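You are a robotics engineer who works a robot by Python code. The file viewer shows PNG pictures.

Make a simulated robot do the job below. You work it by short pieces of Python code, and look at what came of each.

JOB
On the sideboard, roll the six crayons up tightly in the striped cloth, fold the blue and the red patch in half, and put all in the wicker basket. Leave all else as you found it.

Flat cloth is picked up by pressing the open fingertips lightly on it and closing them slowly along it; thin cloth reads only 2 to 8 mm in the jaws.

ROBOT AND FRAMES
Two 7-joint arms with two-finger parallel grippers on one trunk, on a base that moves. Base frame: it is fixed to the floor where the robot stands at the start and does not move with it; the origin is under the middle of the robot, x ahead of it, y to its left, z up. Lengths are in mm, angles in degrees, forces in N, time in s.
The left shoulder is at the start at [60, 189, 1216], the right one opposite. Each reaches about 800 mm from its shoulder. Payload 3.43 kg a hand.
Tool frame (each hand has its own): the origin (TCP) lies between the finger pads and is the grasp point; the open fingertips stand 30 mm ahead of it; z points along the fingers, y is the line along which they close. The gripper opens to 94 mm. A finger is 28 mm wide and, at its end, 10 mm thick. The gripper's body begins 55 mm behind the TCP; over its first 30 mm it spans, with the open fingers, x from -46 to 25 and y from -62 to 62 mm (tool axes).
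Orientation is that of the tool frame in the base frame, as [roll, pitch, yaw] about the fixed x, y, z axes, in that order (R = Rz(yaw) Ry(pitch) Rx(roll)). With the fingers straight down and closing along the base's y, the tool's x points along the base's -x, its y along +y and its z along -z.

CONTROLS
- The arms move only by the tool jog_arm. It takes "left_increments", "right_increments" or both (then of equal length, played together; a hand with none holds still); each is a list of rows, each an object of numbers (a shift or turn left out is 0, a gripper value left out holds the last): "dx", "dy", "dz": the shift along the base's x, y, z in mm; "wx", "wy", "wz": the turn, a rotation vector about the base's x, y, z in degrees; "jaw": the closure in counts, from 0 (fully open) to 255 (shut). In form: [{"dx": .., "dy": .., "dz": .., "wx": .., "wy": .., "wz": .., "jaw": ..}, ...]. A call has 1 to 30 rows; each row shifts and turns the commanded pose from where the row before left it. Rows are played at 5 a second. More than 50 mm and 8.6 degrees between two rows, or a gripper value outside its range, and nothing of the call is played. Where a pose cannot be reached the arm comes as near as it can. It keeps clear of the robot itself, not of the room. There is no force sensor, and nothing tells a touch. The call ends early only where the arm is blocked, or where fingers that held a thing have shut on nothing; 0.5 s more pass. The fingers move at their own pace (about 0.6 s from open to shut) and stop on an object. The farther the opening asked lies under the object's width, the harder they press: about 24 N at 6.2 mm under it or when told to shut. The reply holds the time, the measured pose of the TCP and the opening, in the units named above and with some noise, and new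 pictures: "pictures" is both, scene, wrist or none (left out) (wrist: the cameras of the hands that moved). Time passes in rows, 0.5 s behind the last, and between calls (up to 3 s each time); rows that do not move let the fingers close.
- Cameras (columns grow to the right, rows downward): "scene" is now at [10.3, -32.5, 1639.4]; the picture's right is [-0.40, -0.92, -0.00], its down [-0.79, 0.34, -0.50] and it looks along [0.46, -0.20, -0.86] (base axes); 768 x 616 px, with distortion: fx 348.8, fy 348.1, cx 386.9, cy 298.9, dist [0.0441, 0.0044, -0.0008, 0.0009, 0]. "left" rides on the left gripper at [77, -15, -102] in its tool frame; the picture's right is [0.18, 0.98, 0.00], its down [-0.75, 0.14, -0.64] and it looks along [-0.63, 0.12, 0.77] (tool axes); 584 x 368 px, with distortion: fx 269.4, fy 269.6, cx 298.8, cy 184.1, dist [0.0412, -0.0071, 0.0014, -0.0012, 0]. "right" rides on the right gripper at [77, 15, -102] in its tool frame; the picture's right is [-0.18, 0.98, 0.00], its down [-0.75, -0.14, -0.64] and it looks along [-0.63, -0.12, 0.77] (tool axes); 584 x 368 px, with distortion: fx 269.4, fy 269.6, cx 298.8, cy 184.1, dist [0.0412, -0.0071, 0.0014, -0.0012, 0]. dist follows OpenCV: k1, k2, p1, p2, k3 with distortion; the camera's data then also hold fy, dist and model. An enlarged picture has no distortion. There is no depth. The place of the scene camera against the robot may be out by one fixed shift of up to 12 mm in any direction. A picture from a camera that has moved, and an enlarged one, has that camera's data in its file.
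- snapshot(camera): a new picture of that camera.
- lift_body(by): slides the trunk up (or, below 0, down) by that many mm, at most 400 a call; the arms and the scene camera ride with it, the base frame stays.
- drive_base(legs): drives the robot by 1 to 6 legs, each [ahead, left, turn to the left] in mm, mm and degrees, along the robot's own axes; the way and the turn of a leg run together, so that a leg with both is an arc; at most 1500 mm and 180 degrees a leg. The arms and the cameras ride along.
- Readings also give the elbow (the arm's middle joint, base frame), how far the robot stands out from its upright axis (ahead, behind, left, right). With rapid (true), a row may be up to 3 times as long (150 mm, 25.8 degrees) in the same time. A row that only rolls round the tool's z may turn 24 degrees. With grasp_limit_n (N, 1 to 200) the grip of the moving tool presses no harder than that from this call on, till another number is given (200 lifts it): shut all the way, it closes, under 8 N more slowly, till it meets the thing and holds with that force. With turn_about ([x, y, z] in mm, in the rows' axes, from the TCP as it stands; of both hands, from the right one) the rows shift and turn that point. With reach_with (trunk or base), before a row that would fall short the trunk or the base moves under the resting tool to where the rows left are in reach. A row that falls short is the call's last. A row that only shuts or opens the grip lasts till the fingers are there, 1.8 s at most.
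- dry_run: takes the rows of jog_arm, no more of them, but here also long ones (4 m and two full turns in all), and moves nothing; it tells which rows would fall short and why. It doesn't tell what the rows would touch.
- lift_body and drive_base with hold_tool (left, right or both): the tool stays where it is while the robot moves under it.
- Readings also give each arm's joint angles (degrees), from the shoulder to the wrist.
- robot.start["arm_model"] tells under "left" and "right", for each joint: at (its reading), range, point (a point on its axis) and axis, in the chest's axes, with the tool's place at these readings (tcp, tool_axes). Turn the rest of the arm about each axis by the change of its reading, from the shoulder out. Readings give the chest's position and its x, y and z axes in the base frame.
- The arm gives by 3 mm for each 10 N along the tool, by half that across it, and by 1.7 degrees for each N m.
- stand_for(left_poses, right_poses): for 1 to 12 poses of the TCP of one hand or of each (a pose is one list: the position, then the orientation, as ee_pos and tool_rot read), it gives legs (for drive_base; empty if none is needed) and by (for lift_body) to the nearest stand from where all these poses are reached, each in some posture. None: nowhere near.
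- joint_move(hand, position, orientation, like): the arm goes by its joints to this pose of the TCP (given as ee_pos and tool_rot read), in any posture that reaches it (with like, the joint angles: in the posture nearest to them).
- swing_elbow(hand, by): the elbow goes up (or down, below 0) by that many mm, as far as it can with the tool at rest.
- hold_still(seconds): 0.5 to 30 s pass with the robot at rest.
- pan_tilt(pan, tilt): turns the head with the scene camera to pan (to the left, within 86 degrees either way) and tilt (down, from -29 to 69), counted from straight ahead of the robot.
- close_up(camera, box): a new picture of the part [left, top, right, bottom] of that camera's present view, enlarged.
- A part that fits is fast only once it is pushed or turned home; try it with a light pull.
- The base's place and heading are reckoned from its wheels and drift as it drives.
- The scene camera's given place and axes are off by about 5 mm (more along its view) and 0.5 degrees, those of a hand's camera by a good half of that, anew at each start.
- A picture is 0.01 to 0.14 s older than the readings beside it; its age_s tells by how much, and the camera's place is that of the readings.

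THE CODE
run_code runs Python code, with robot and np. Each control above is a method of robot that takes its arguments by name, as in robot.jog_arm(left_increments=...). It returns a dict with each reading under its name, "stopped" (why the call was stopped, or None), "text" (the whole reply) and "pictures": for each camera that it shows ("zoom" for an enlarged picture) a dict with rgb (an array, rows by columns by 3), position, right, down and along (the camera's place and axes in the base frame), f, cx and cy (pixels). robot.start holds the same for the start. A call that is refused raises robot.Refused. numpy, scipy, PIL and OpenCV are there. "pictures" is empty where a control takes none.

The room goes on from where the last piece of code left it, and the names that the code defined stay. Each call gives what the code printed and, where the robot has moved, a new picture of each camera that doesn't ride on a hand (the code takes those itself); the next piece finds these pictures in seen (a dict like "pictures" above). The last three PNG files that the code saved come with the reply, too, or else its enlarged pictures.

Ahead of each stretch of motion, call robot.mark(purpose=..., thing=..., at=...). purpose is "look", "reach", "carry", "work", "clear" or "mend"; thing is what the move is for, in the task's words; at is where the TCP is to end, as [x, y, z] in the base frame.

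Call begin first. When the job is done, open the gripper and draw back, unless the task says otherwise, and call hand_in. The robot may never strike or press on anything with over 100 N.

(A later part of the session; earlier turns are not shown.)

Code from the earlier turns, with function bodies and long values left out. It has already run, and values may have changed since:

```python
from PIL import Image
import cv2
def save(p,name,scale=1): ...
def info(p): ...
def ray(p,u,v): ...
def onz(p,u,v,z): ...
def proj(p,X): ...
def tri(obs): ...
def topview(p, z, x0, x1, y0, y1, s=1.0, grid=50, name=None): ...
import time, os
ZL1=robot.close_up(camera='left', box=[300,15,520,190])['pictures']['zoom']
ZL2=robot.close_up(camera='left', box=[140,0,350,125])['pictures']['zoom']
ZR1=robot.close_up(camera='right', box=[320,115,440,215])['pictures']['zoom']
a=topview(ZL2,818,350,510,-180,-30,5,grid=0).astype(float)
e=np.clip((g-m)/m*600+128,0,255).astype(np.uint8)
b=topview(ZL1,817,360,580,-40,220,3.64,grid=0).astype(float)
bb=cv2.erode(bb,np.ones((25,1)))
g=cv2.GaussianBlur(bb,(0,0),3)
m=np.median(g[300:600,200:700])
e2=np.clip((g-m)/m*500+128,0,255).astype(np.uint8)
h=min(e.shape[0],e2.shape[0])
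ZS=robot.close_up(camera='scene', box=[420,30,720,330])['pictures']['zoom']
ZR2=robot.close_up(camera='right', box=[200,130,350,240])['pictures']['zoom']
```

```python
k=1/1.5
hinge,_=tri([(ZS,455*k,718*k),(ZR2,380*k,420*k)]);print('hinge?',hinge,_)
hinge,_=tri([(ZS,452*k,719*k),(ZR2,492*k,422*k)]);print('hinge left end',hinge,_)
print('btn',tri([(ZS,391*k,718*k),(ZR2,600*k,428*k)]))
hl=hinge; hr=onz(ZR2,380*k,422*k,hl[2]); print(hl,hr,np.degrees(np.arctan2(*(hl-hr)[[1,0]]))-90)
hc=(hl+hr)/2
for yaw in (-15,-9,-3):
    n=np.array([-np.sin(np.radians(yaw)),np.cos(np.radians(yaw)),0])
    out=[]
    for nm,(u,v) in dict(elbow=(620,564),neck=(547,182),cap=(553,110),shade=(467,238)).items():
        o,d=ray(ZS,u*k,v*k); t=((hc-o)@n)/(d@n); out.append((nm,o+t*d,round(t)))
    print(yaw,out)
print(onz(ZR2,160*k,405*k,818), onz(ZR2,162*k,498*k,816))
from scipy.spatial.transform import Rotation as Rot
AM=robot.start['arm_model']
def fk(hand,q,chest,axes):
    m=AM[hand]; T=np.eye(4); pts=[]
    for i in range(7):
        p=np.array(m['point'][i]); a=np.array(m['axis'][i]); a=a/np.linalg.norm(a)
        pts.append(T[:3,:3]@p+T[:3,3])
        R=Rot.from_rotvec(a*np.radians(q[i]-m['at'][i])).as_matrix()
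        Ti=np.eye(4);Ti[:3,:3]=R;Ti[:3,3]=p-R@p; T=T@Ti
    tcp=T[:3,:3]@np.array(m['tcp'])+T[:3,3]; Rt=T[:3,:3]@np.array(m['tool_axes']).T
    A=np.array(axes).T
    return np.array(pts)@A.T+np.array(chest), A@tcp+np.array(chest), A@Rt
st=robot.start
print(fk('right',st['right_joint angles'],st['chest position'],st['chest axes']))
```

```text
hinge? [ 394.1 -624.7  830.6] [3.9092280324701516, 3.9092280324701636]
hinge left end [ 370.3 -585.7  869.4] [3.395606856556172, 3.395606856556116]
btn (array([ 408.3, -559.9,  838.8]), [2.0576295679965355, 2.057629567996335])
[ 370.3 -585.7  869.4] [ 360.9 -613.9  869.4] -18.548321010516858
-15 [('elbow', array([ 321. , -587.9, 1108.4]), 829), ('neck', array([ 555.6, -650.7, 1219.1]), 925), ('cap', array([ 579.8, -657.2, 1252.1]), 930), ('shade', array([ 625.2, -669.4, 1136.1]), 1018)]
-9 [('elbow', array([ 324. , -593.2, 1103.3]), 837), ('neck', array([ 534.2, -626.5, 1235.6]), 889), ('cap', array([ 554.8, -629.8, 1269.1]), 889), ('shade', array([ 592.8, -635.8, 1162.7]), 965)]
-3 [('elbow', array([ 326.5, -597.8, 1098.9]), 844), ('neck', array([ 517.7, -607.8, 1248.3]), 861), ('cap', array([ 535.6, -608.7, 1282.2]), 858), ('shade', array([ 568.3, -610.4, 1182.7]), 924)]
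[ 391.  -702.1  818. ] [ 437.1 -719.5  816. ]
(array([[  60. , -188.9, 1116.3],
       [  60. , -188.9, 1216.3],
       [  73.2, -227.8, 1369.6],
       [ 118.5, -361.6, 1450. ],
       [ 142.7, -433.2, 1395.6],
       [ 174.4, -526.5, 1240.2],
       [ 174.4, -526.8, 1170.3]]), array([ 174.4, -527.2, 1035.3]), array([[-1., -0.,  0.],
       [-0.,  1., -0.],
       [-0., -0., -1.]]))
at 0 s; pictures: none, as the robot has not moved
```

```python
RD=np.diag([-1.,1,-1])
def Rz(a): return Rot.from_euler('z',a,degrees=True).as_matrix()
def Rx(a): return Rot.from_euler('x',a,degrees=True).as_matrix()
def Ry(a): return Rot.from_euler('y',a,degrees=True).as_matrix()
def ori(yaw,roll=0,pitch=0):
    # roll>0: hand body leans to -y(local) ; pitch>0: hand body leans to +x(local)
    return Rz(yaw)@Rx(roll)@Ry(pitch)@RD
def rpy2R(r): return Rot.from_euler('xyz',r,degrees=True).as_matrix()
def R2rpy(R): return Rot.from_matrix(R).as_euler('xyz',degrees=True)
def jawc(w): return float(np.clip(255*(1-w/94.),0,255))
last=robot.start
cmd={h:dict(p=np.array(last[h+'_ee_pos'],float),R=rpy2R(last[h+'_tool_rot']),w=94.) for h in('left','right')}
def plan(h,wps,v=45,wv=8.0,acc=0.4,blend=30,vend=None):
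    """wps: list of (pos,R or None,width or None). returns list of poses (p,R,w)"""
    P=[cmd[h]['p']];Rs=[cmd[h]['R']];W=[cmd[h]['w']]
    for wp in wps:
        wp=list(wp)+[None]*(3-len(wp))
        P.append(P[-1] if wp[0] is None else np.array(wp[0],float)); Rs.append(Rs[-1] if wp[1] is None else wp[1]); W.append(W[-1] if wp[2] is None else wp[2])
    dp=[];dR=[];dw=[]
    for i in range(len(P)-1):
        rv=Rot.from_matrix(Rs[i+1]@Rs[i].T).as_rotvec()
        L=max(np.linalg.norm(P[i+1]-P[i])/v,np.degrees(np.linalg.norm(rv))/wv,0.05)
        n=max(2,int(np.ceil(L*40)))
        for k in range(n):
            t=k/n; dp.append(P[i]+t*(P[i+1]-P[i])); dR.append(Rot.from_rotvec(rv*t).as_matrix()@Rs[i]); dw.append(W[i]+t*(W[i+1]-W[i]))
    dp.append(P[-1]);dR.append(Rs[-1]);dw.append(W[-1]); dp=np.array(dp);dw=np.array(dw)
    if blend and len(P)>2:
        m=int(blend/v*40); c=np.vstack([np.zeros(3),np.cumsum(dp,0)]); q=dp.copy()
        for i in range(len(dp)):
            k=min(m,i,len(dp)-1-i); q[i]=(c[i+k+1]-c[i-k])/(2*k+1)
        dp=q
    S=(len(dp)-1)/40.
    n=1
    while True:
        i=np.arange(n); sp=np.minimum(1,np.minimum((i+1)*acc,(n-i)*acc))
        if sp.sum()>=S: break
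        n+=1
    s=np.cumsum(sp)/sp.sum()*(len(dp)-1)
    out=[]
    for x in s:
        i=min(int(x),len(dp)-2); t=x-i
        rv=Rot.from_matrix(dR[i+1]@dR[i].T).as_rotvec()
        out.append((dp[i]*(1-t)+dp[i+1]*t,Rot.from_rotvec(rv*t).as_matrix()@dR[i],dw[i]*(1-t)+dw[i+1]*t))
    return out
def torows(h,poses):
    p,R=cmd[h]['p'],cmd[h]['R'];w0=cmd[h]['w'];rows=[]
    for (p2,R2,w) in poses:
        d=p2-p; rv=np.degrees(Rot.from_matrix(R2@R.T).as_rotvec())
        row=dict(dx=float(d[0]),dy=float(d[1]),dz=float(d[2]),wx=float(rv[0]),wy=float(rv[1]),wz=float(rv[2]))
        if abs(w-w0)>1e-6: row['jaw']=jawc(w); w0=w
        rows.append(row); p,R=p2,R2
    return rows
def status(r,hs=('left','right')):
    for h in hs:
        e=np.array(r[h+'_ee_pos'])-cmd[h]['p']; a=np.degrees(Rot.from_matrix(rpy2R(r[h+'_tool_rot'])@cmd[h]['R'].T).as_rotvec())
        print(h,'pos',r[h+'_ee_pos'],'err',e,'rot err',a,'open',r[h+'_opening'],'q',r[h+'_joint angles'])
    print('t',r['t'],'stopped',r['stopped'],'chest',r['chest position'])
def play(left=None,right=None,dry=False,quiet=False,**kw):
    global last
    d={h:list(x) for h,x in(('left',left),('right',right)) if x}
    n=max(len(x) for x in d.values())
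    for h in d: d[h]+= [d[h][-1]]*(n-len(d[h]))
    if dry:
        args={h+'_increments':torows(h,d[h][::max(1,int(np.ceil(n/29)))]+[d[h][-1]]) for h in d}
        r=robot.dry_run(**args); print(n,'rows;',r['text']); return r
    for i0 in range(0,n,30):
        args={h+'_increments':torows(h,d[h][i0:i0+30]) for h in d}
        r=robot.jog_arm(**args,**kw); last=r
        for h in d:
            p,R,w=d[h][min(i0+29,n-1)]; cmd[h]=dict(p=np.array(p),R=R,w=w)
        if r['stopped']:
            print('STOPPED',r['text']); break
    if not quiet: status(r,list(d))
    return r
def snap(c): return robot.snapshot(camera=c)['pictures'][c]
def zoom(c,box): return robot.close_up(camera=c,box=[int(b) for b in box])['pictures']['zoom']
# fingertip reference pictures at full opening
FL=[zoom('left',[150,90,250,190]),zoom('left',[340,120,440,220])]
FR=[zoom('right',[160,110,260,210]),zoom('right',[370,80,470,180])]
Lstart=(np.array(last['left_ee_pos']),rpy2R(last['left_tool_rot'])); Rstart=(np.array(last['right_ee_pos']),rpy2R(last['right_tool_rot']))
pl=plan('left',[([403,-186,925],ori(-8),34)])
pr=plan('right',[([255,-445,1000],ori(35),60),([324,-447,925],ori(65.4),34)])
play(pl,pr,dry=True)
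robot.mark(purpose='reach',thing='yellow and green crayons',at=[403,-186,925])
r=play(pl,pr)
L1=snap('left');R1=snap('right')
save(L1,'a.png',2);save(R1,'b.png',2)
```

```text
10 rows; every row is in reach
left pos [402.6, -185.5, 926.0] err [-0.4  0.5  1. ] rot err [ 0.1  0.1 -0.2] open 34.6 q [-47.5, 63.9, 3.5, 72.0, 0.0, 40.6, 39.4]
right pos [324.1, -446.7, 924.9] err [ 0.1  0.3 -0.1] rot err [-0.1  0.  -0.1] open 34.1 q [44.2, 31.0, 38.7, 90.6, -0.3, 19.5, -109.2]
t 3.0 stopped None chest [1.8, -2.4, 1216.0]
at 3 s; pictures: scene, a.png, b.png
```

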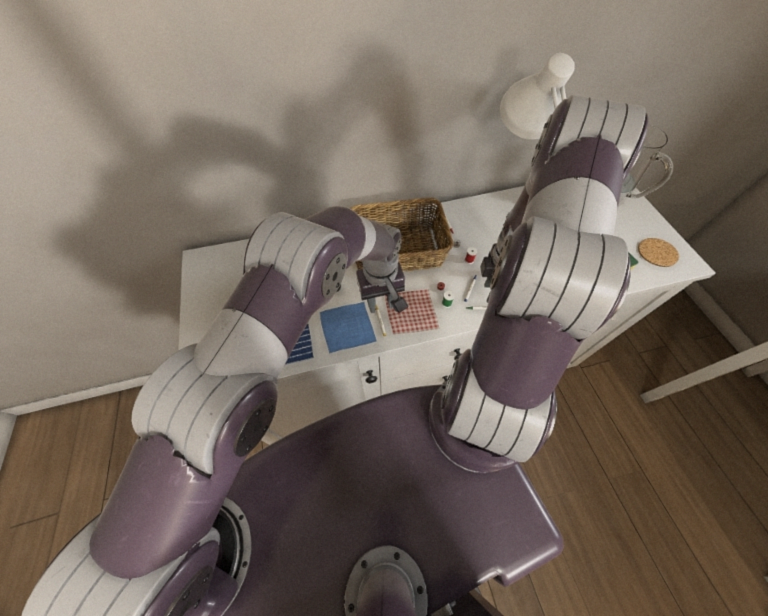

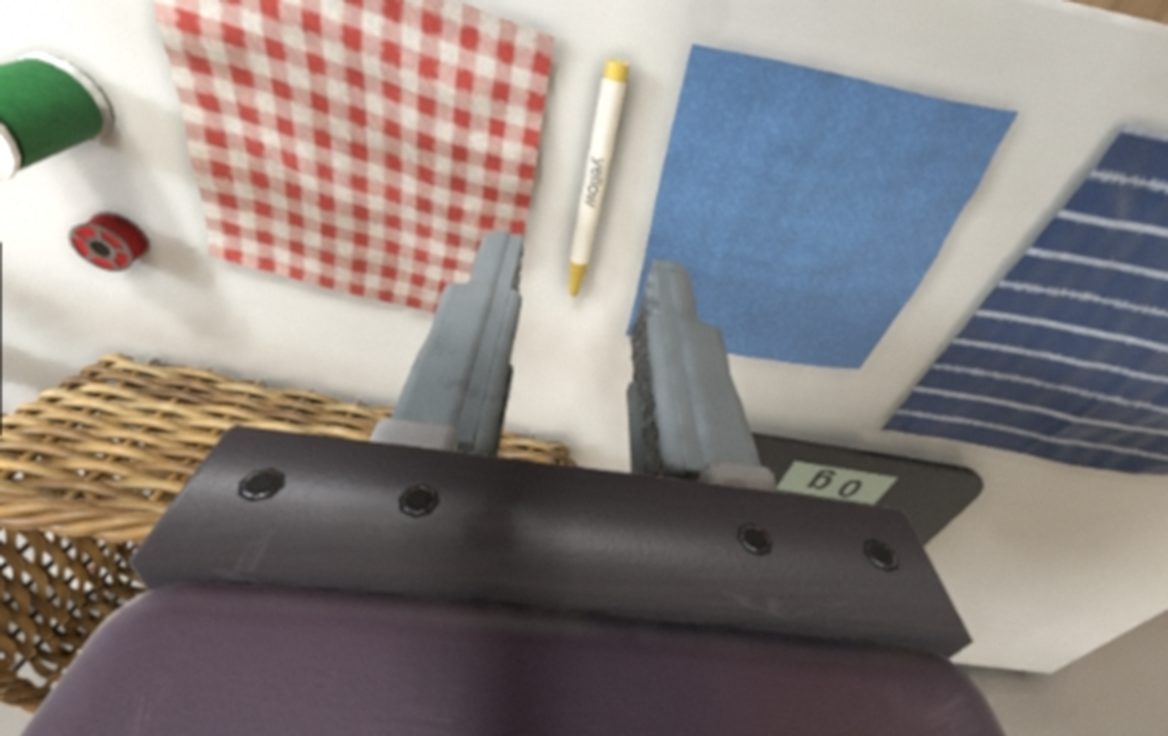

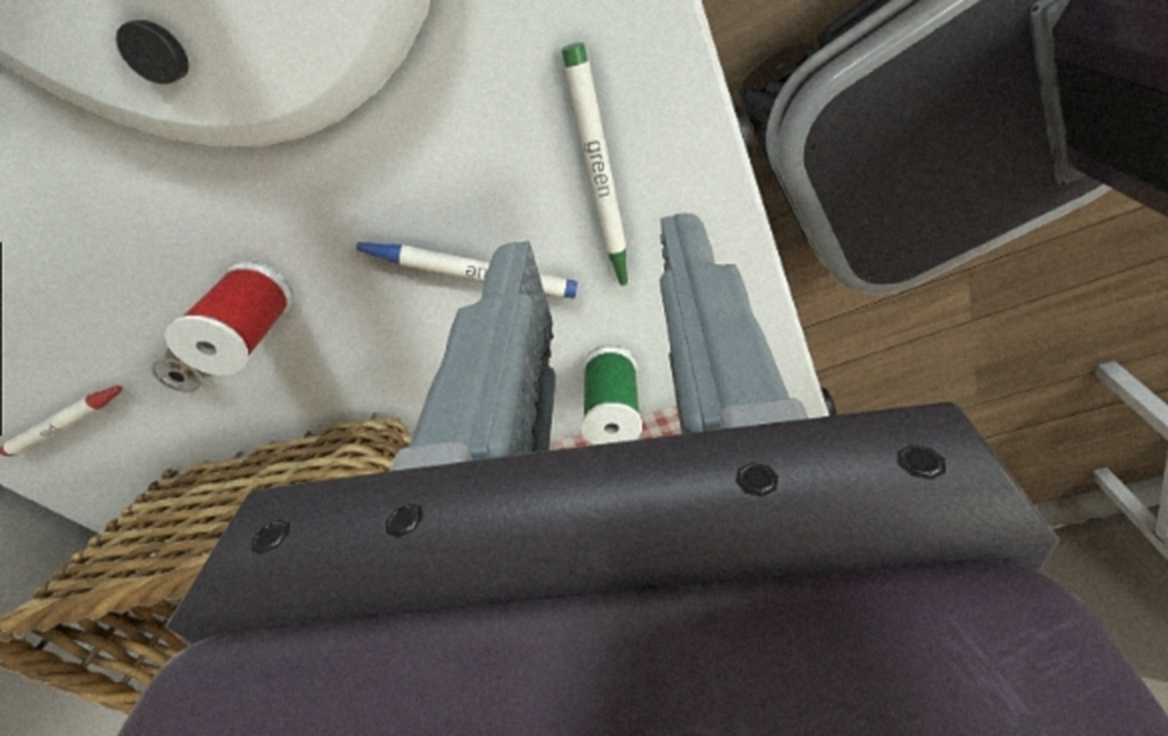

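```python
def h2(a): return (a[0]/2-.25,a[1]/2-.25)
print('ytip',tri([(ZL2,141,176),(L1,*h2((575,296)))]))
print('blue nl',tri([(ZL2,544,43),(L1,*h2((1017,112)))]))
print('blue fl',tri([(ZL2,452,317),(L1,*h2((860,367)))]))
print('blue fr',tri([(ZL2,203,237),(L1,*h2((627,334)))]))
print('str fr',tri([(ZL1,91,271),(L1,*h2((884,428)))]))
print('green end',tri([(ZR1,170,122),(R1,*h2((572,46)))]))
print('blue tip',tri([(ZR1,202,338),(R1,*h2((357,246)))]))
print('red tip',tri([(ZS,228/1.5,616/1.5),(R1,*h2((122,389)))]))
def drawtool(p,h,r,name,scale=2):
    im=np.ascontiguousarray(cv2.resize(p['rgb'],None,fx=scale,fy=scale,interpolation=cv2.INTER_CUBIC))
    P=np.array(r[h+'_ee_pos']);R=rpy2R(r[h+'_tool_rot']);w=r[h+'_opening']/2
    for s in(-1,1):
        pts=np.array([[14,s*w,30],[14,s*(w+10),30],[-14,s*(w+10),30],[-14,s*w,30],[14,s*w,30],[14,s*w,0]])@R.T+P
        uv=(proj(p,pts)+.5)*scale-.5
        cv2.polylines(im,[np.round(uv*8).astype(np.int32)],False,(255,0,0),1,cv2.LINE_AA,3)
    Image.fromarray(im).save(name)
zl=zoom('left',[220,90,380,190]); zr=zoom('right',[220,90,380,190])
drawtool(zl,'left',last,'a.png');drawtool(zr,'right',last,'b.png')
Image.fromarray(np.hstack([topview(L1,820,330,490,-250,-120,4,grid=10),topview(R1,820,280,440,-520,-380,4,grid=10)])).save('c.png')
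```

```text
ytip (array([ 451.2, -193.7,  826.5]), [0.4039867737932283, 0.4039867737932033])
blue nl (array([372.7, -38.6, 820.4]), [0.5626678392364379, 0.5626678392365241])
blue fl (array([491.6, -50.7, 819.2]), [0.38999790837851633, 0.3899979083784494])
blue fr (array([ 474.1, -169. ,  822. ]), [0.27557138593049285, 0.2755713859305039])
str fr (array([531.2, -25.3, 822.6]), [0.015455219795089039, 0.015455219794999864])
green end (array([ 304.6, -487.6,  821.5]), [0.6672873429980746, 0.6672873429980982])
blue tip (array([ 425.7, -480.7,  813.9]), [0.7425151531297093, 0.7425151531296131])
red tip (array([ 588.2, -497.6,  815.2]), [1.135795761404581, 1.1357957614044876])
at 3 s; pictures: a.png, b.png, c.png
```

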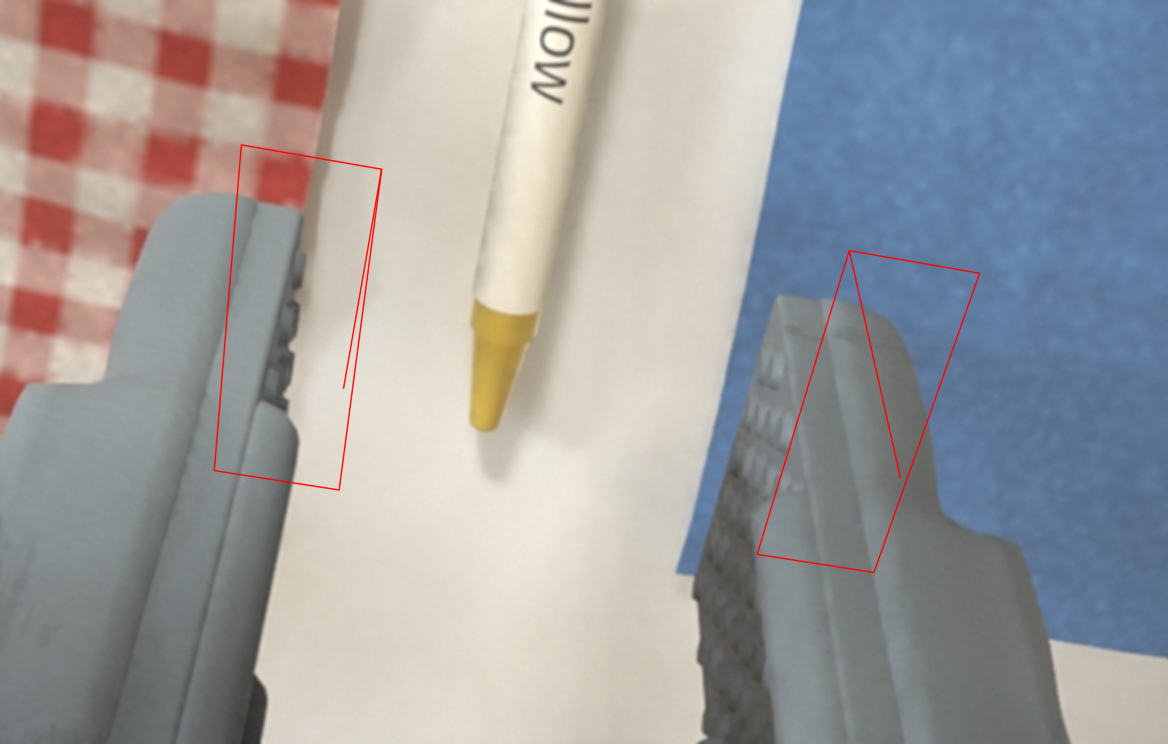

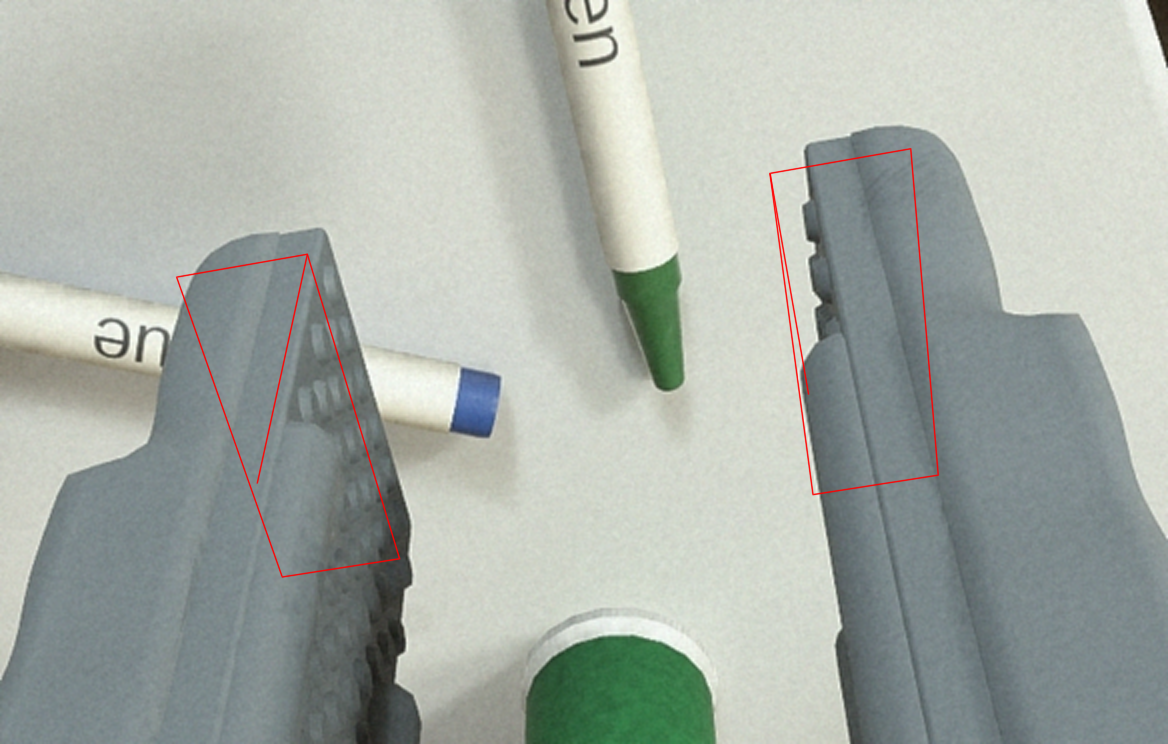

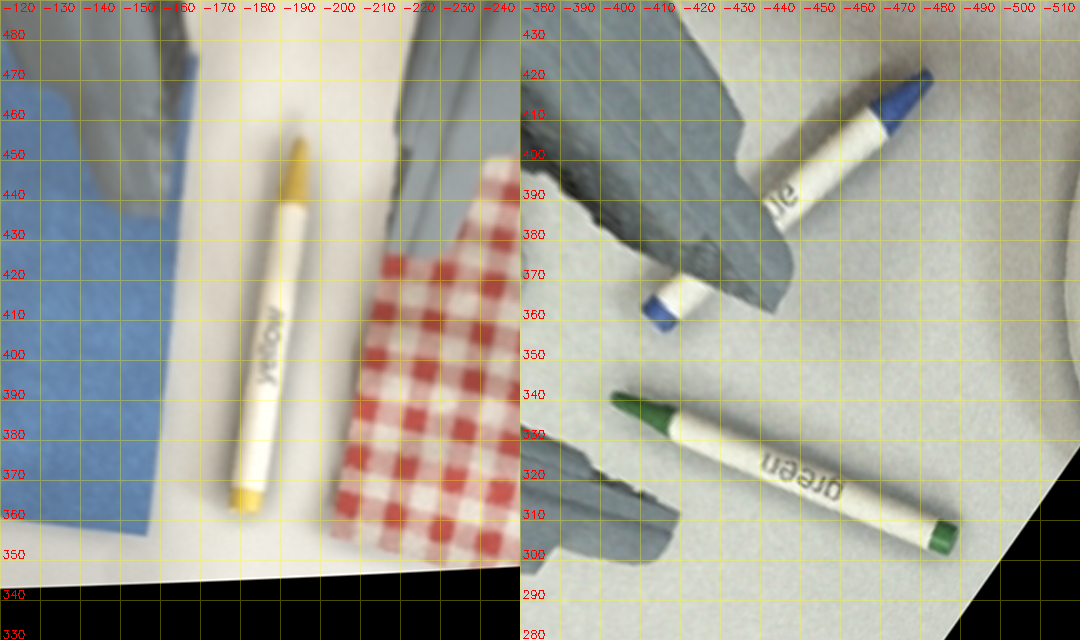

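```python
Image.fromarray(np.vstack([np.hstack([FL[0]['rgb'],FL[1]['rgb']]),np.hstack([FR[0]['rgb'],FR[1]['rgb']])])).save('a.png')
print([p['rgb'].shape for p in FL+FR])
```

```text
[(372, 584, 3), (372, 584, 3), (372, 584, 3), (372, 584, 3)]
at 3 s; pictures: a.png
```

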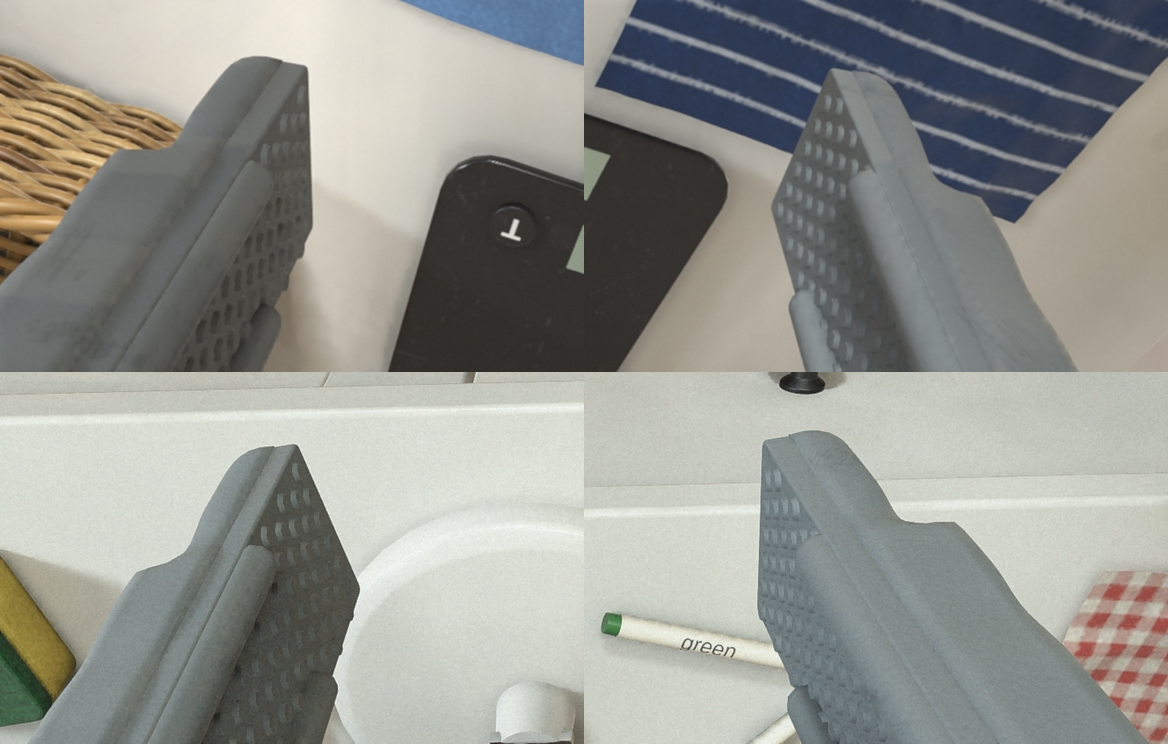

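```python
from scipy.optimize import least_squares
# correction expressed in camera axes: translation t (right,down,along) and rotvec
CAL={'left':np.zeros(6),'right':np.zeros(6)}
def corr(p,c):
    q=dict(p); B=np.stack([p['right'],p['down'],p['along']],1)
    q['position']=np.array(p['position'])+B@c[:3]
    B2=B@Rot.from_rotvec(np.radians(c[3:6])).as_matrix()
    q['right'],q['down'],q['along']=B2[:,0],B2[:,1],B2[:,2]; return q
def tp(r,h): return (np.array(r[h+'_ee_pos']),rpy2R(r[h+'_tool_rot']))
obs={'left':[(FL[0],Lstart,(1,-1,47.05),(308,66)),(FL[0],Lstart,(-1,-1,47.05),(313,224)),(FL[1],Lstart,(1,1,47.05),(832-584,68)),(FL[1],Lstart,(-1,1,47.05),(771-584,206)),
   (zl,tp(last,'left'),(1,-1,17.3),(151,104.5)),(zl,tp(last,'left'),(1,1,17.3),(389,147.5)),(zl,tp(last,'left'),(-1,1,17.3),(346,294))],
 'right':[(FR[0],Rstart,(1,-1,47.05),(298,444-372)),(FR[0],Rstart,(-1,-1,47.05),(360,586-372)),(FR[1],Rstart,(1,1,47.05),(762-584,441-372)),(FR[1],Rstart,(-1,1,47.05),(757-584,610-372)),
   (zr,tp(last,'right'),(1,-1,17.05),(162,113.5)),(zr,tp(last,'right'),(1,1,17.05),(402,72.5)),(zr,tp(last,'right'),(-1,-1,17.05),(205.5,262))]}
def res(x):
    out=[]
    for k,h in enumerate(('left','right')):
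        c=x[6*k:6*k+6]
        for p,(P,R),(sx,sy,w),uv in obs[h]:
            X=P+R@np.array([sx*x[12],sy*(w+x[13]),30])
            out+=list((proj(corr(p,c),X)[0]-uv)/2.0)
        out+=list(c[:3]/3)+list(c[3:]/0.3)
    return np.array(out)
s=least_squares(res,np.r_[np.zeros(12),14,0]); print(np.round(s.x,2).tolist(), s.fun)
CAL['left']=s.x[:6];CAL['right']=s.x[6:12]
cl=lambda p:corr(p,CAL['left']); cr=lambda p:corr(p,CAL['right'])
print('ytip',tri([(cl(ZL2),141,176),(cl(zl),485/2,428/2)]))
print('blue nl',tri([(cl(ZL2),544,43),(cl(L1),*h2((1017,112)))]))
print('blue fl',tri([(cl(ZL2),452,317),(cl(L1),*h2((860,367)))]))
print('blue fr',tri([(cl(ZL2),203,237),(cl(zl),677/2,573/2)]))
print('str fr',tri([(cl(ZL1),91,271),(cl(L1),*h2((884,428)))]))
print('green end',tri([(cr(ZR1),170,122),(cr(R1),*h2((572,46)))]))
print('blue tip',tri([(cr(ZR1),202,338),(cr(R1),*h2((357,246)))]))
zR=zoom('right',[160,10,360,160]); save(zR,'a.png',2); save(ZR1,'b.png',2)
```

```text
[5.18, -1.66, -3.35, 0.14, 0.11, -0.37, -1.68, 2.36, -0.7, -0.11, 0.05, -0.19, 13.55, 0.61] [-0.6 -0.1 -0.6  1.3 -0.5  0.3  0.1  0.5  0.7  0.3  0.1 -0.1  1.1 -2.4
  1.7 -0.6 -1.1  0.5  0.4 -1.2 -0.  -0.   0.5  1.2  0.2  0.4  0.2 -0.1
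 -0.  -0.4 -0.7 -0.5 -0.2 -0.5 -0.6  0.8 -0.2 -0.4  0.2 -0.6]
ytip (array([ 446.3, -189.1,  829.3]), [0.25043875555096823, 0.2504387555508169])
blue nl (array([367.2, -35.2, 823.3]), [0.5556903721667831, 0.555690372166726])
blue fl (array([485.6, -46.4, 821.6]), [0.1528358333042992, 0.15283583330422784])
blue fr (array([ 468.7, -164.2,  826.1]), [0.36575121700594143, 0.3657512170059539])
str fr (array([524.9, -20.8, 824.6]), [0.2828719931675023, 0.28287199316743505])
green end (array([ 307.3, -488.2,  822.2]), [0.43247862252485947, 0.4324786225248189])
blue tip (array([ 429. , -480.9,  815. ]), [0.377878361921307, 0.3778783619212539])
at 3 s; pictures: a.png, b.png
```

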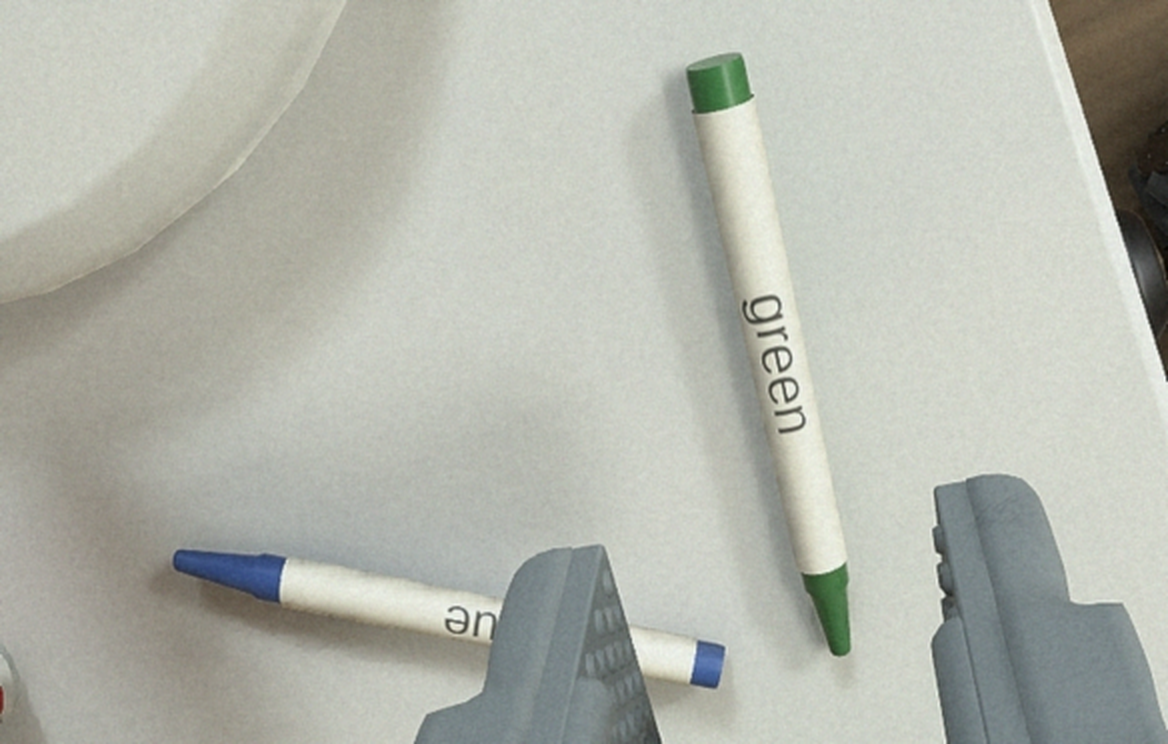

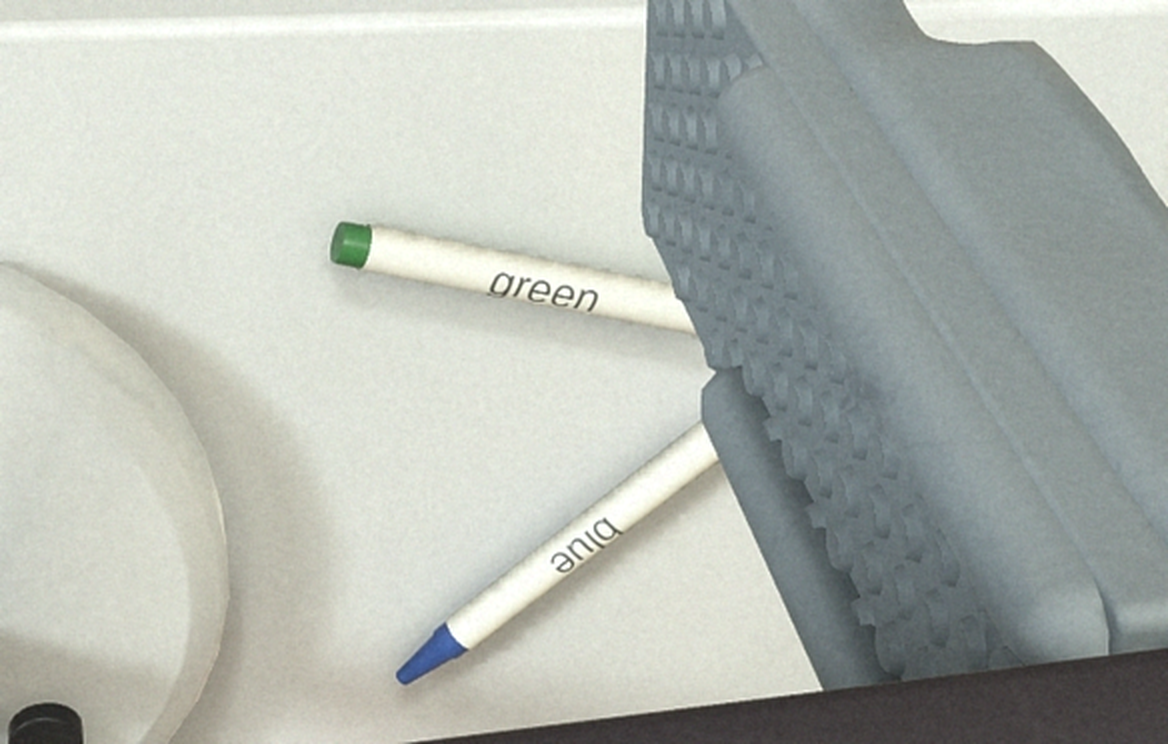

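```python
def crayon(p,a,b,z):
    A=onz(p,*a,z);B=onz(p,*b,z); d=B-A; yaw=np.degrees(np.arctan2(d[1],d[0]))
    print('A',A,'B',B,'mid',(A+B)/2,'len',round(np.linalg.norm(d),1),'yaw',round(yaw,1)); return A,B,yaw
A,B,yy=crayon(cl(L1),h2((618,62)),h2((575,294)),825); cy=A+(B-A)*0.47
A,B,yg=crayon(cr(zR),(715/2,60/2),(840/2,650/2),819); cg=A+(B-A)*0.47
pl=plan('left',[([cy[0],cy[1],866],ori(yy),22)],v=30)
pr=plan('right',[([cg[0],cg[1],862],ori(yg),22)],v=30)
robot.mark(purpose='reach',thing='yellow and green crayons',at=[float(cy[0]),float(cy[1]),850])
r=play(pl,pr)
zl2=zoom('left',[190,0,400,200]); zr2=zoom('right',[190,0,400,200])
save(zl2,'a.png',2);save(zr2,'b.png',2)
```

```text
A [ 357.5 -176.3  825. ] B [ 448.2 -188.8  825. ] mid [ 402.8 -182.5  825. ] len 91.5 yaw -7.9
A [ 307.2 -487.2  819. ] B [ 343.9 -401.2  819. ] mid [ 325.6 -444.2  819. ] len 93.5 yaw 66.9
left pos [398.9, -180.6, 866.8] err [-1.2  1.6  0.8] rot err [-0.2  0.  -0.2] open 21.4 q [-47.4, 70.8, 5.4, 68.1, 0.4, 35.4, 38.9]
right pos [323.3, -446.3, 862.7] err [-1.2  0.5  0.7] rot err [ 0.1 -0.3 -0.3] open 21.1 q [44.5, 41.1, 40.8, 84.2, 1.2, 13.6, -112.3]
t 5.0 stopped None chest [1.8, -2.4, 1216.0]
at 5 s; pictures: scene, a.png, b.png
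```

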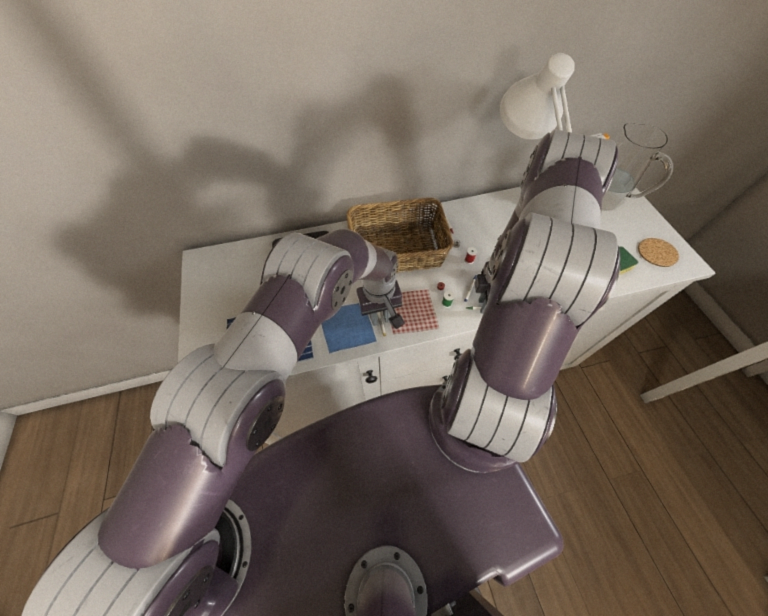

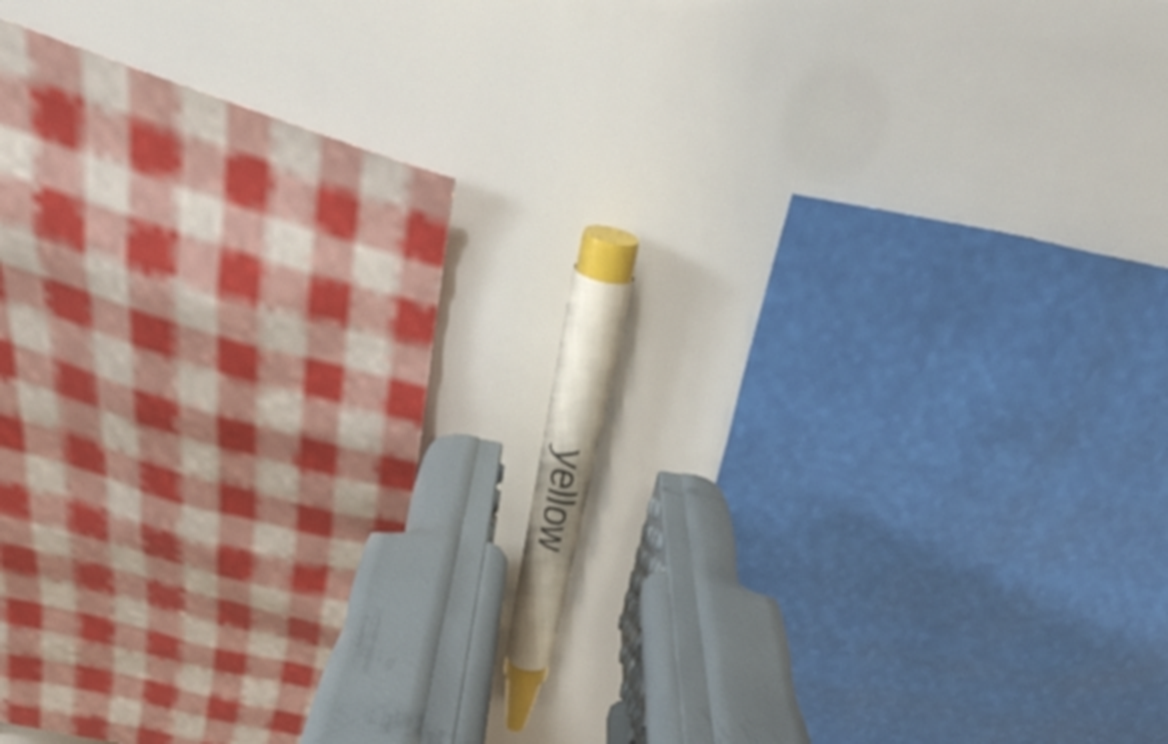

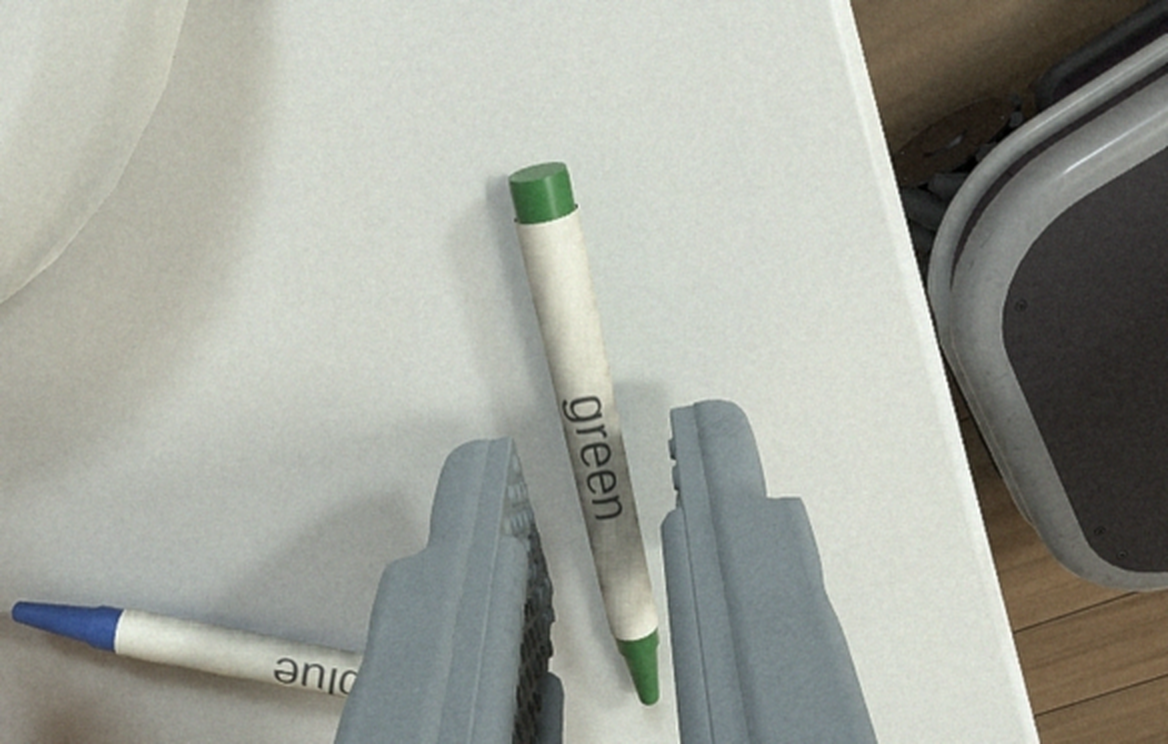

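```python
def h2(a): return (a[0]/2-.25,a[1]/2-.25)
a=tri([(cl(zl),*h2((485,428))),(cl(zl2),*h2((516,727)))]);print('ytip',a)
b=tri([(cl(L1),*h2((618,63))),(cl(zl2),*h2((610,235)))]);print('yend',b, np.linalg.norm(a[0]-b[0]))
print('blue nr',tri([(cl(L1),*h2((693,44))),(cl(zl2),*h2((793,194)))]))
print('red nl',tri([(cl(L1),*h2((555,37))),(cl(zl2),*h2((455,178)))]))
a=tri([(cr(zR),*h2((840,651))),(cr(zr2),*h2((649,700)))]);print('gtip',a)
b=tri([(cr(zR),*h2((714,62))),(cr(zr2),*h2((538,173)))]);print('gend',b, np.linalg.norm(a[0]-b[0]))
print('btip',tri([(cr(zR),*h2((175,560))),(cr(zr2),*h2((14,611)))]))
for z in (818,820,822,824,826):
    crayon(cl(zl2),h2((610,235)),h2((516,727)),z);crayon(cr(zr2),h2((538,173)),h2((649,700)),z)
    print(' d',np.linalg.norm(onz(cl(zl2),*h2((574,266)),z)-onz(cl(zl2),*h2((635,277)),z)),np.linalg.norm(onz(cr(zr2),*h2((514,219)),z)-onz(cr(zr2),*h2((578,207)),z)))
```

```text
ytip (array([ 449.9, -189.5,  823.9]), [0.04208090660577102, 0.04208090660576841])
yend (array([ 357.5, -176.4,  826.8]), [0.11247632953258285, 0.11247632953273365]) 93.3515133139814
blue nr (array([ 351.1, -152.6,  826.6]), [0.23426762700599668, 0.23426762700598802])
red nl (array([ 351.1, -196.9,  827.9]), [0.05395886567274319, 0.05395886567280173])
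gtip (array([ 341.8, -404.6,  825.8]), [0.1999005364421752, 0.1999005364422716])
gend (array([ 306.5, -487.8,  825.6]), [0.2020025399953686, 0.20200253999526913]) 90.3978059651265
btip (array([ 422.4, -481.7,  824.8]), [0.08186785483415025, 0.08186785483406736])
A [ 359.9 -176.4  818. ] B [ 455.2 -190.   818. ] mid [ 407.6 -183.2  818. ] len 96.2 yaw -8.1
A [ 307.8 -486.4  818. ] B [ 345.  -398.6  818. ] mid [ 326.4 -442.5  818. ] len 95.4 yaw 67.0
 d 9.023233708826012 8.967325967858788
A [ 359.4 -176.4  820. ] B [ 453.4 -189.9  820. ] mid [ 406.4 -183.1  820. ] len 95.0 yaw -8.1
A [ 307.4 -486.7  820. ] B [ 344.2 -400.1  820. ] mid [ 325.8 -443.4  820. ] len 94.1 yaw 67.0
 d 8.904809439055938 8.8462805049863
A [ 358.8 -176.4  822. ] B [ 451.6 -189.7  822. ] mid [ 405.2 -183.1  822. ] len 93.7 yaw -8.1
A [ 307.  -487.1  822. ] B [ 343.3 -401.6  822. ] mid [ 325.2 -444.4  822. ] len 92.8 yaw 67.0
 d 8.786385169285886 8.72523504211379
A [ 358.2 -176.5  824. ] B [ 449.8 -189.6  824. ] mid [ 404. -183.  824.] len 92.4 yaw -8.1
A [ 306.7 -487.4  824. ] B [ 342.4 -403.2  824. ] mid [ 324.5 -445.3  824. ] len 91.5 yaw 67.0
 d 8.667960899515807 8.604189579241227
A [ 357.7 -176.5  826. ] B [ 447.9 -189.4  826. ] mid [ 402.8 -183.   826. ] len 91.2 yaw -8.1
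A [ 306.3 -487.7  826. ] B [ 341.5 -404.7  826. ] mid [ 323.9 -446.2  826. ] len 90.2 yaw 67.0
 d 8.549536629745761 8.48314411636874
at 5 s; pictures: none, as the robot has not moved
```

```python
def sync(hs=('left','right'),r=None):
    r=r or last
    for h in hs: cmd[h]['p']=np.array(r[h+'_ee_pos'],float); cmd[h]['R']=rpy2R(r[h+'_tool_rot'])
pl=plan('left',[([400.1,-182.6,851.5],ori(-8.1),22)],v=8)
pr=plan('right',[([323.0,-448.3,851.5],ori(67),22)],v=8)
r=play(pl,pr)
for i in range(3):
    r=robot.snapshot(camera='left'); print({k:v for k,v in r.items() if k not in('pictures','text')})
zl3=zoom('left',[220,70,380,170]); zr3=zoom('right',[220,70,380,170])
save(zl3,'a.png',2);save(zr3,'b.png',2)
```

```text
left pos [399.7, -181.4, 852.8] err [-0.4  1.2  1.3] rot err [-0.2  0.   0. ] open 21.4 q [-47.4, 73.3, 5.3, 66.1, 0.4, 35.1, 38.9]
right pos [322.0, -447.7, 852.9] err [-1.   0.6  1.4] rot err [ 0.1 -0.3 -0.4] open 21.1 q [44.7, 42.9, 41.0, 82.9, 1.2, 12.9, -112.6]
t 6.1 stopped None chest [1.9, -2.4, 1216.0]
{'stopped': None, 'taken': ''}
{'stopped': None, 'taken': ''}
{'stopped': None, 'taken': ''}
at 6 s; pictures: scene, a.png, b.png
```

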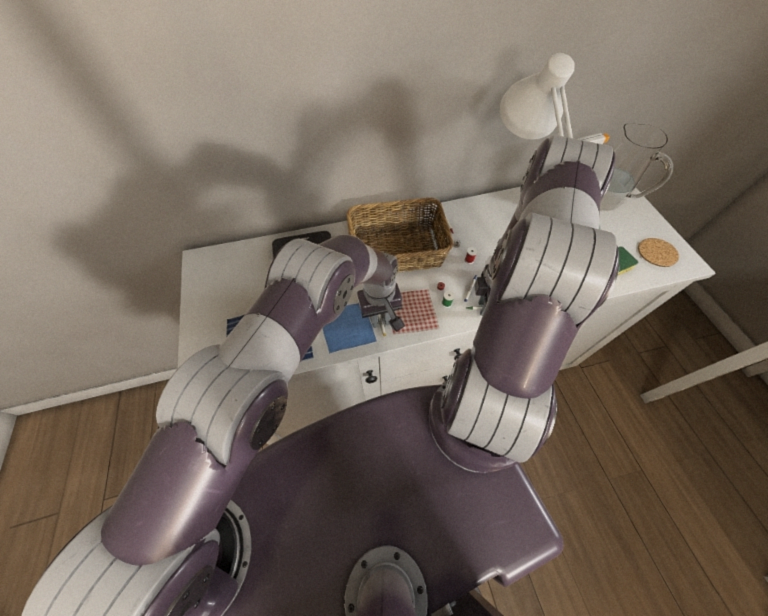

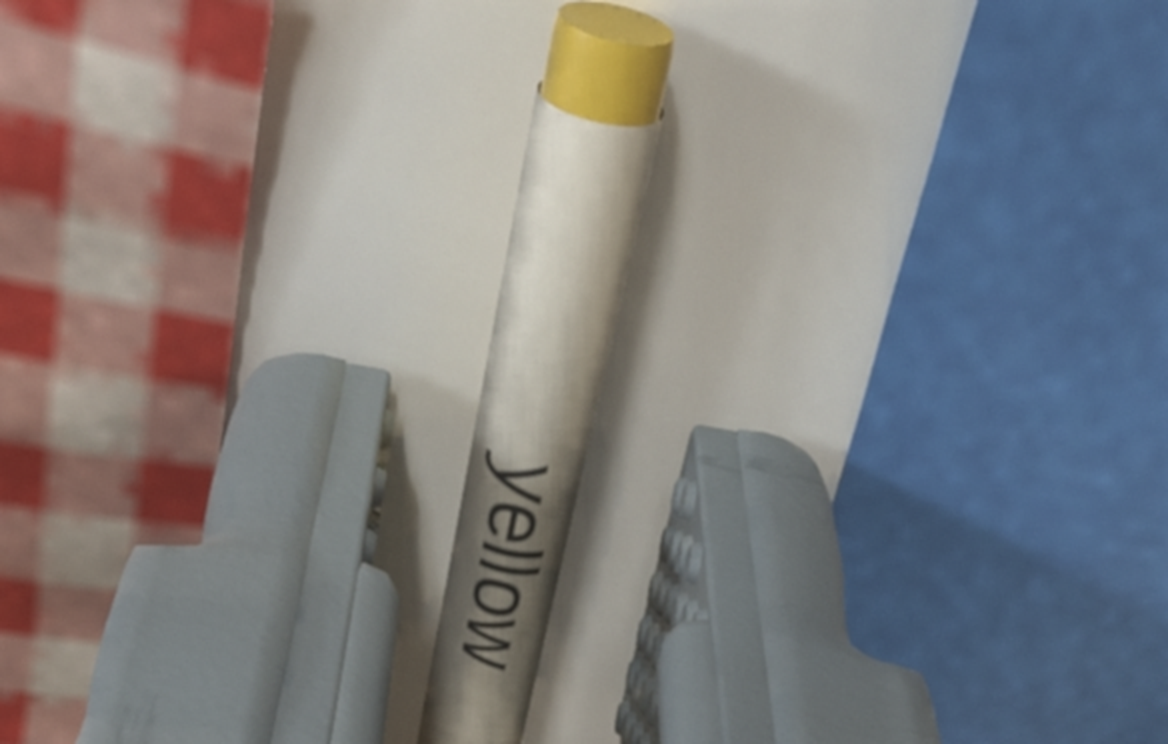

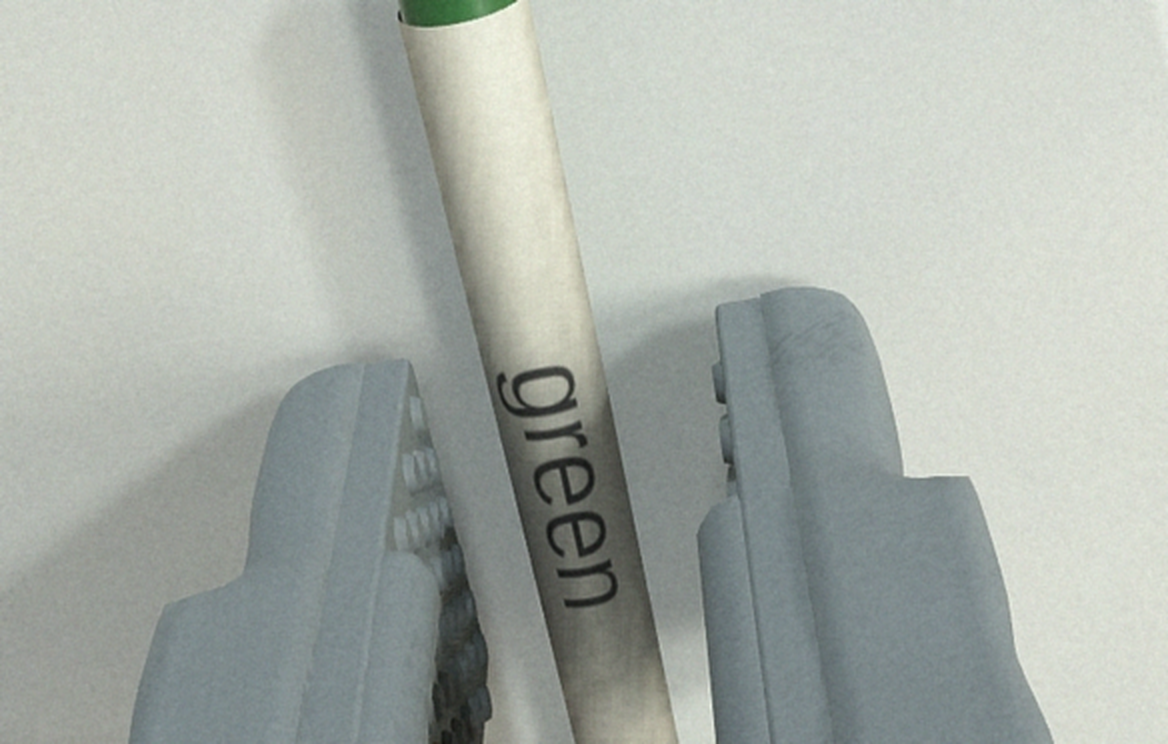

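```python
for i in range(2):
    r=play([(cmd['left']['p']+[0,0,-1.2],cmd['left']['R'],22)],[(cmd['right']['p']+[0,0,-1.2],cmd['right']['R'],22)])
zl4=zoom('left',[220,70,380,170]); zr4=zoom('right',[220,70,380,170])
save(zl4,'a.png',2);save(zr4,'b.png',2)
```

```text
left pos [399.7, -181.2, 852.8] err [-0.4  1.4  2.5] rot err [-0.3  0.   0. ] open 21.1 q [-47.3, 73.1, 5.4, 66.2, 0.4, 34.8, 38.9]
right pos [322.3, -447.7, 851.2] err [-0.7  0.6  0.9] rot err [ 0.1 -0.3 -0.4] open 21.1 q [44.7, 43.2, 41.0, 82.7, 1.2, 12.8, -112.6]
t 6.8 stopped None chest [1.9, -2.5, 1216.1]
left pos [399.6, -181.5, 852.8] err [-0.5  1.1  3.7] rot err [-0.2  0.   0. ] open 21.4 q [-47.4, 73.5, 5.3, 65.8, 0.4, 35.2, 38.9]
right pos [322.2, -447.0, 850.6] err [-0.8  1.3  1.5] rot err [ 0.1 -0.3 -0.4] open 21.1 q [44.6, 43.5, 41.0, 82.5, 1.1, 12.8, -112.4]
t 7.2 stopped None chest [1.2, -2.2, 1216.4]
at 7 s; pictures: scene, a.png, b.png
```

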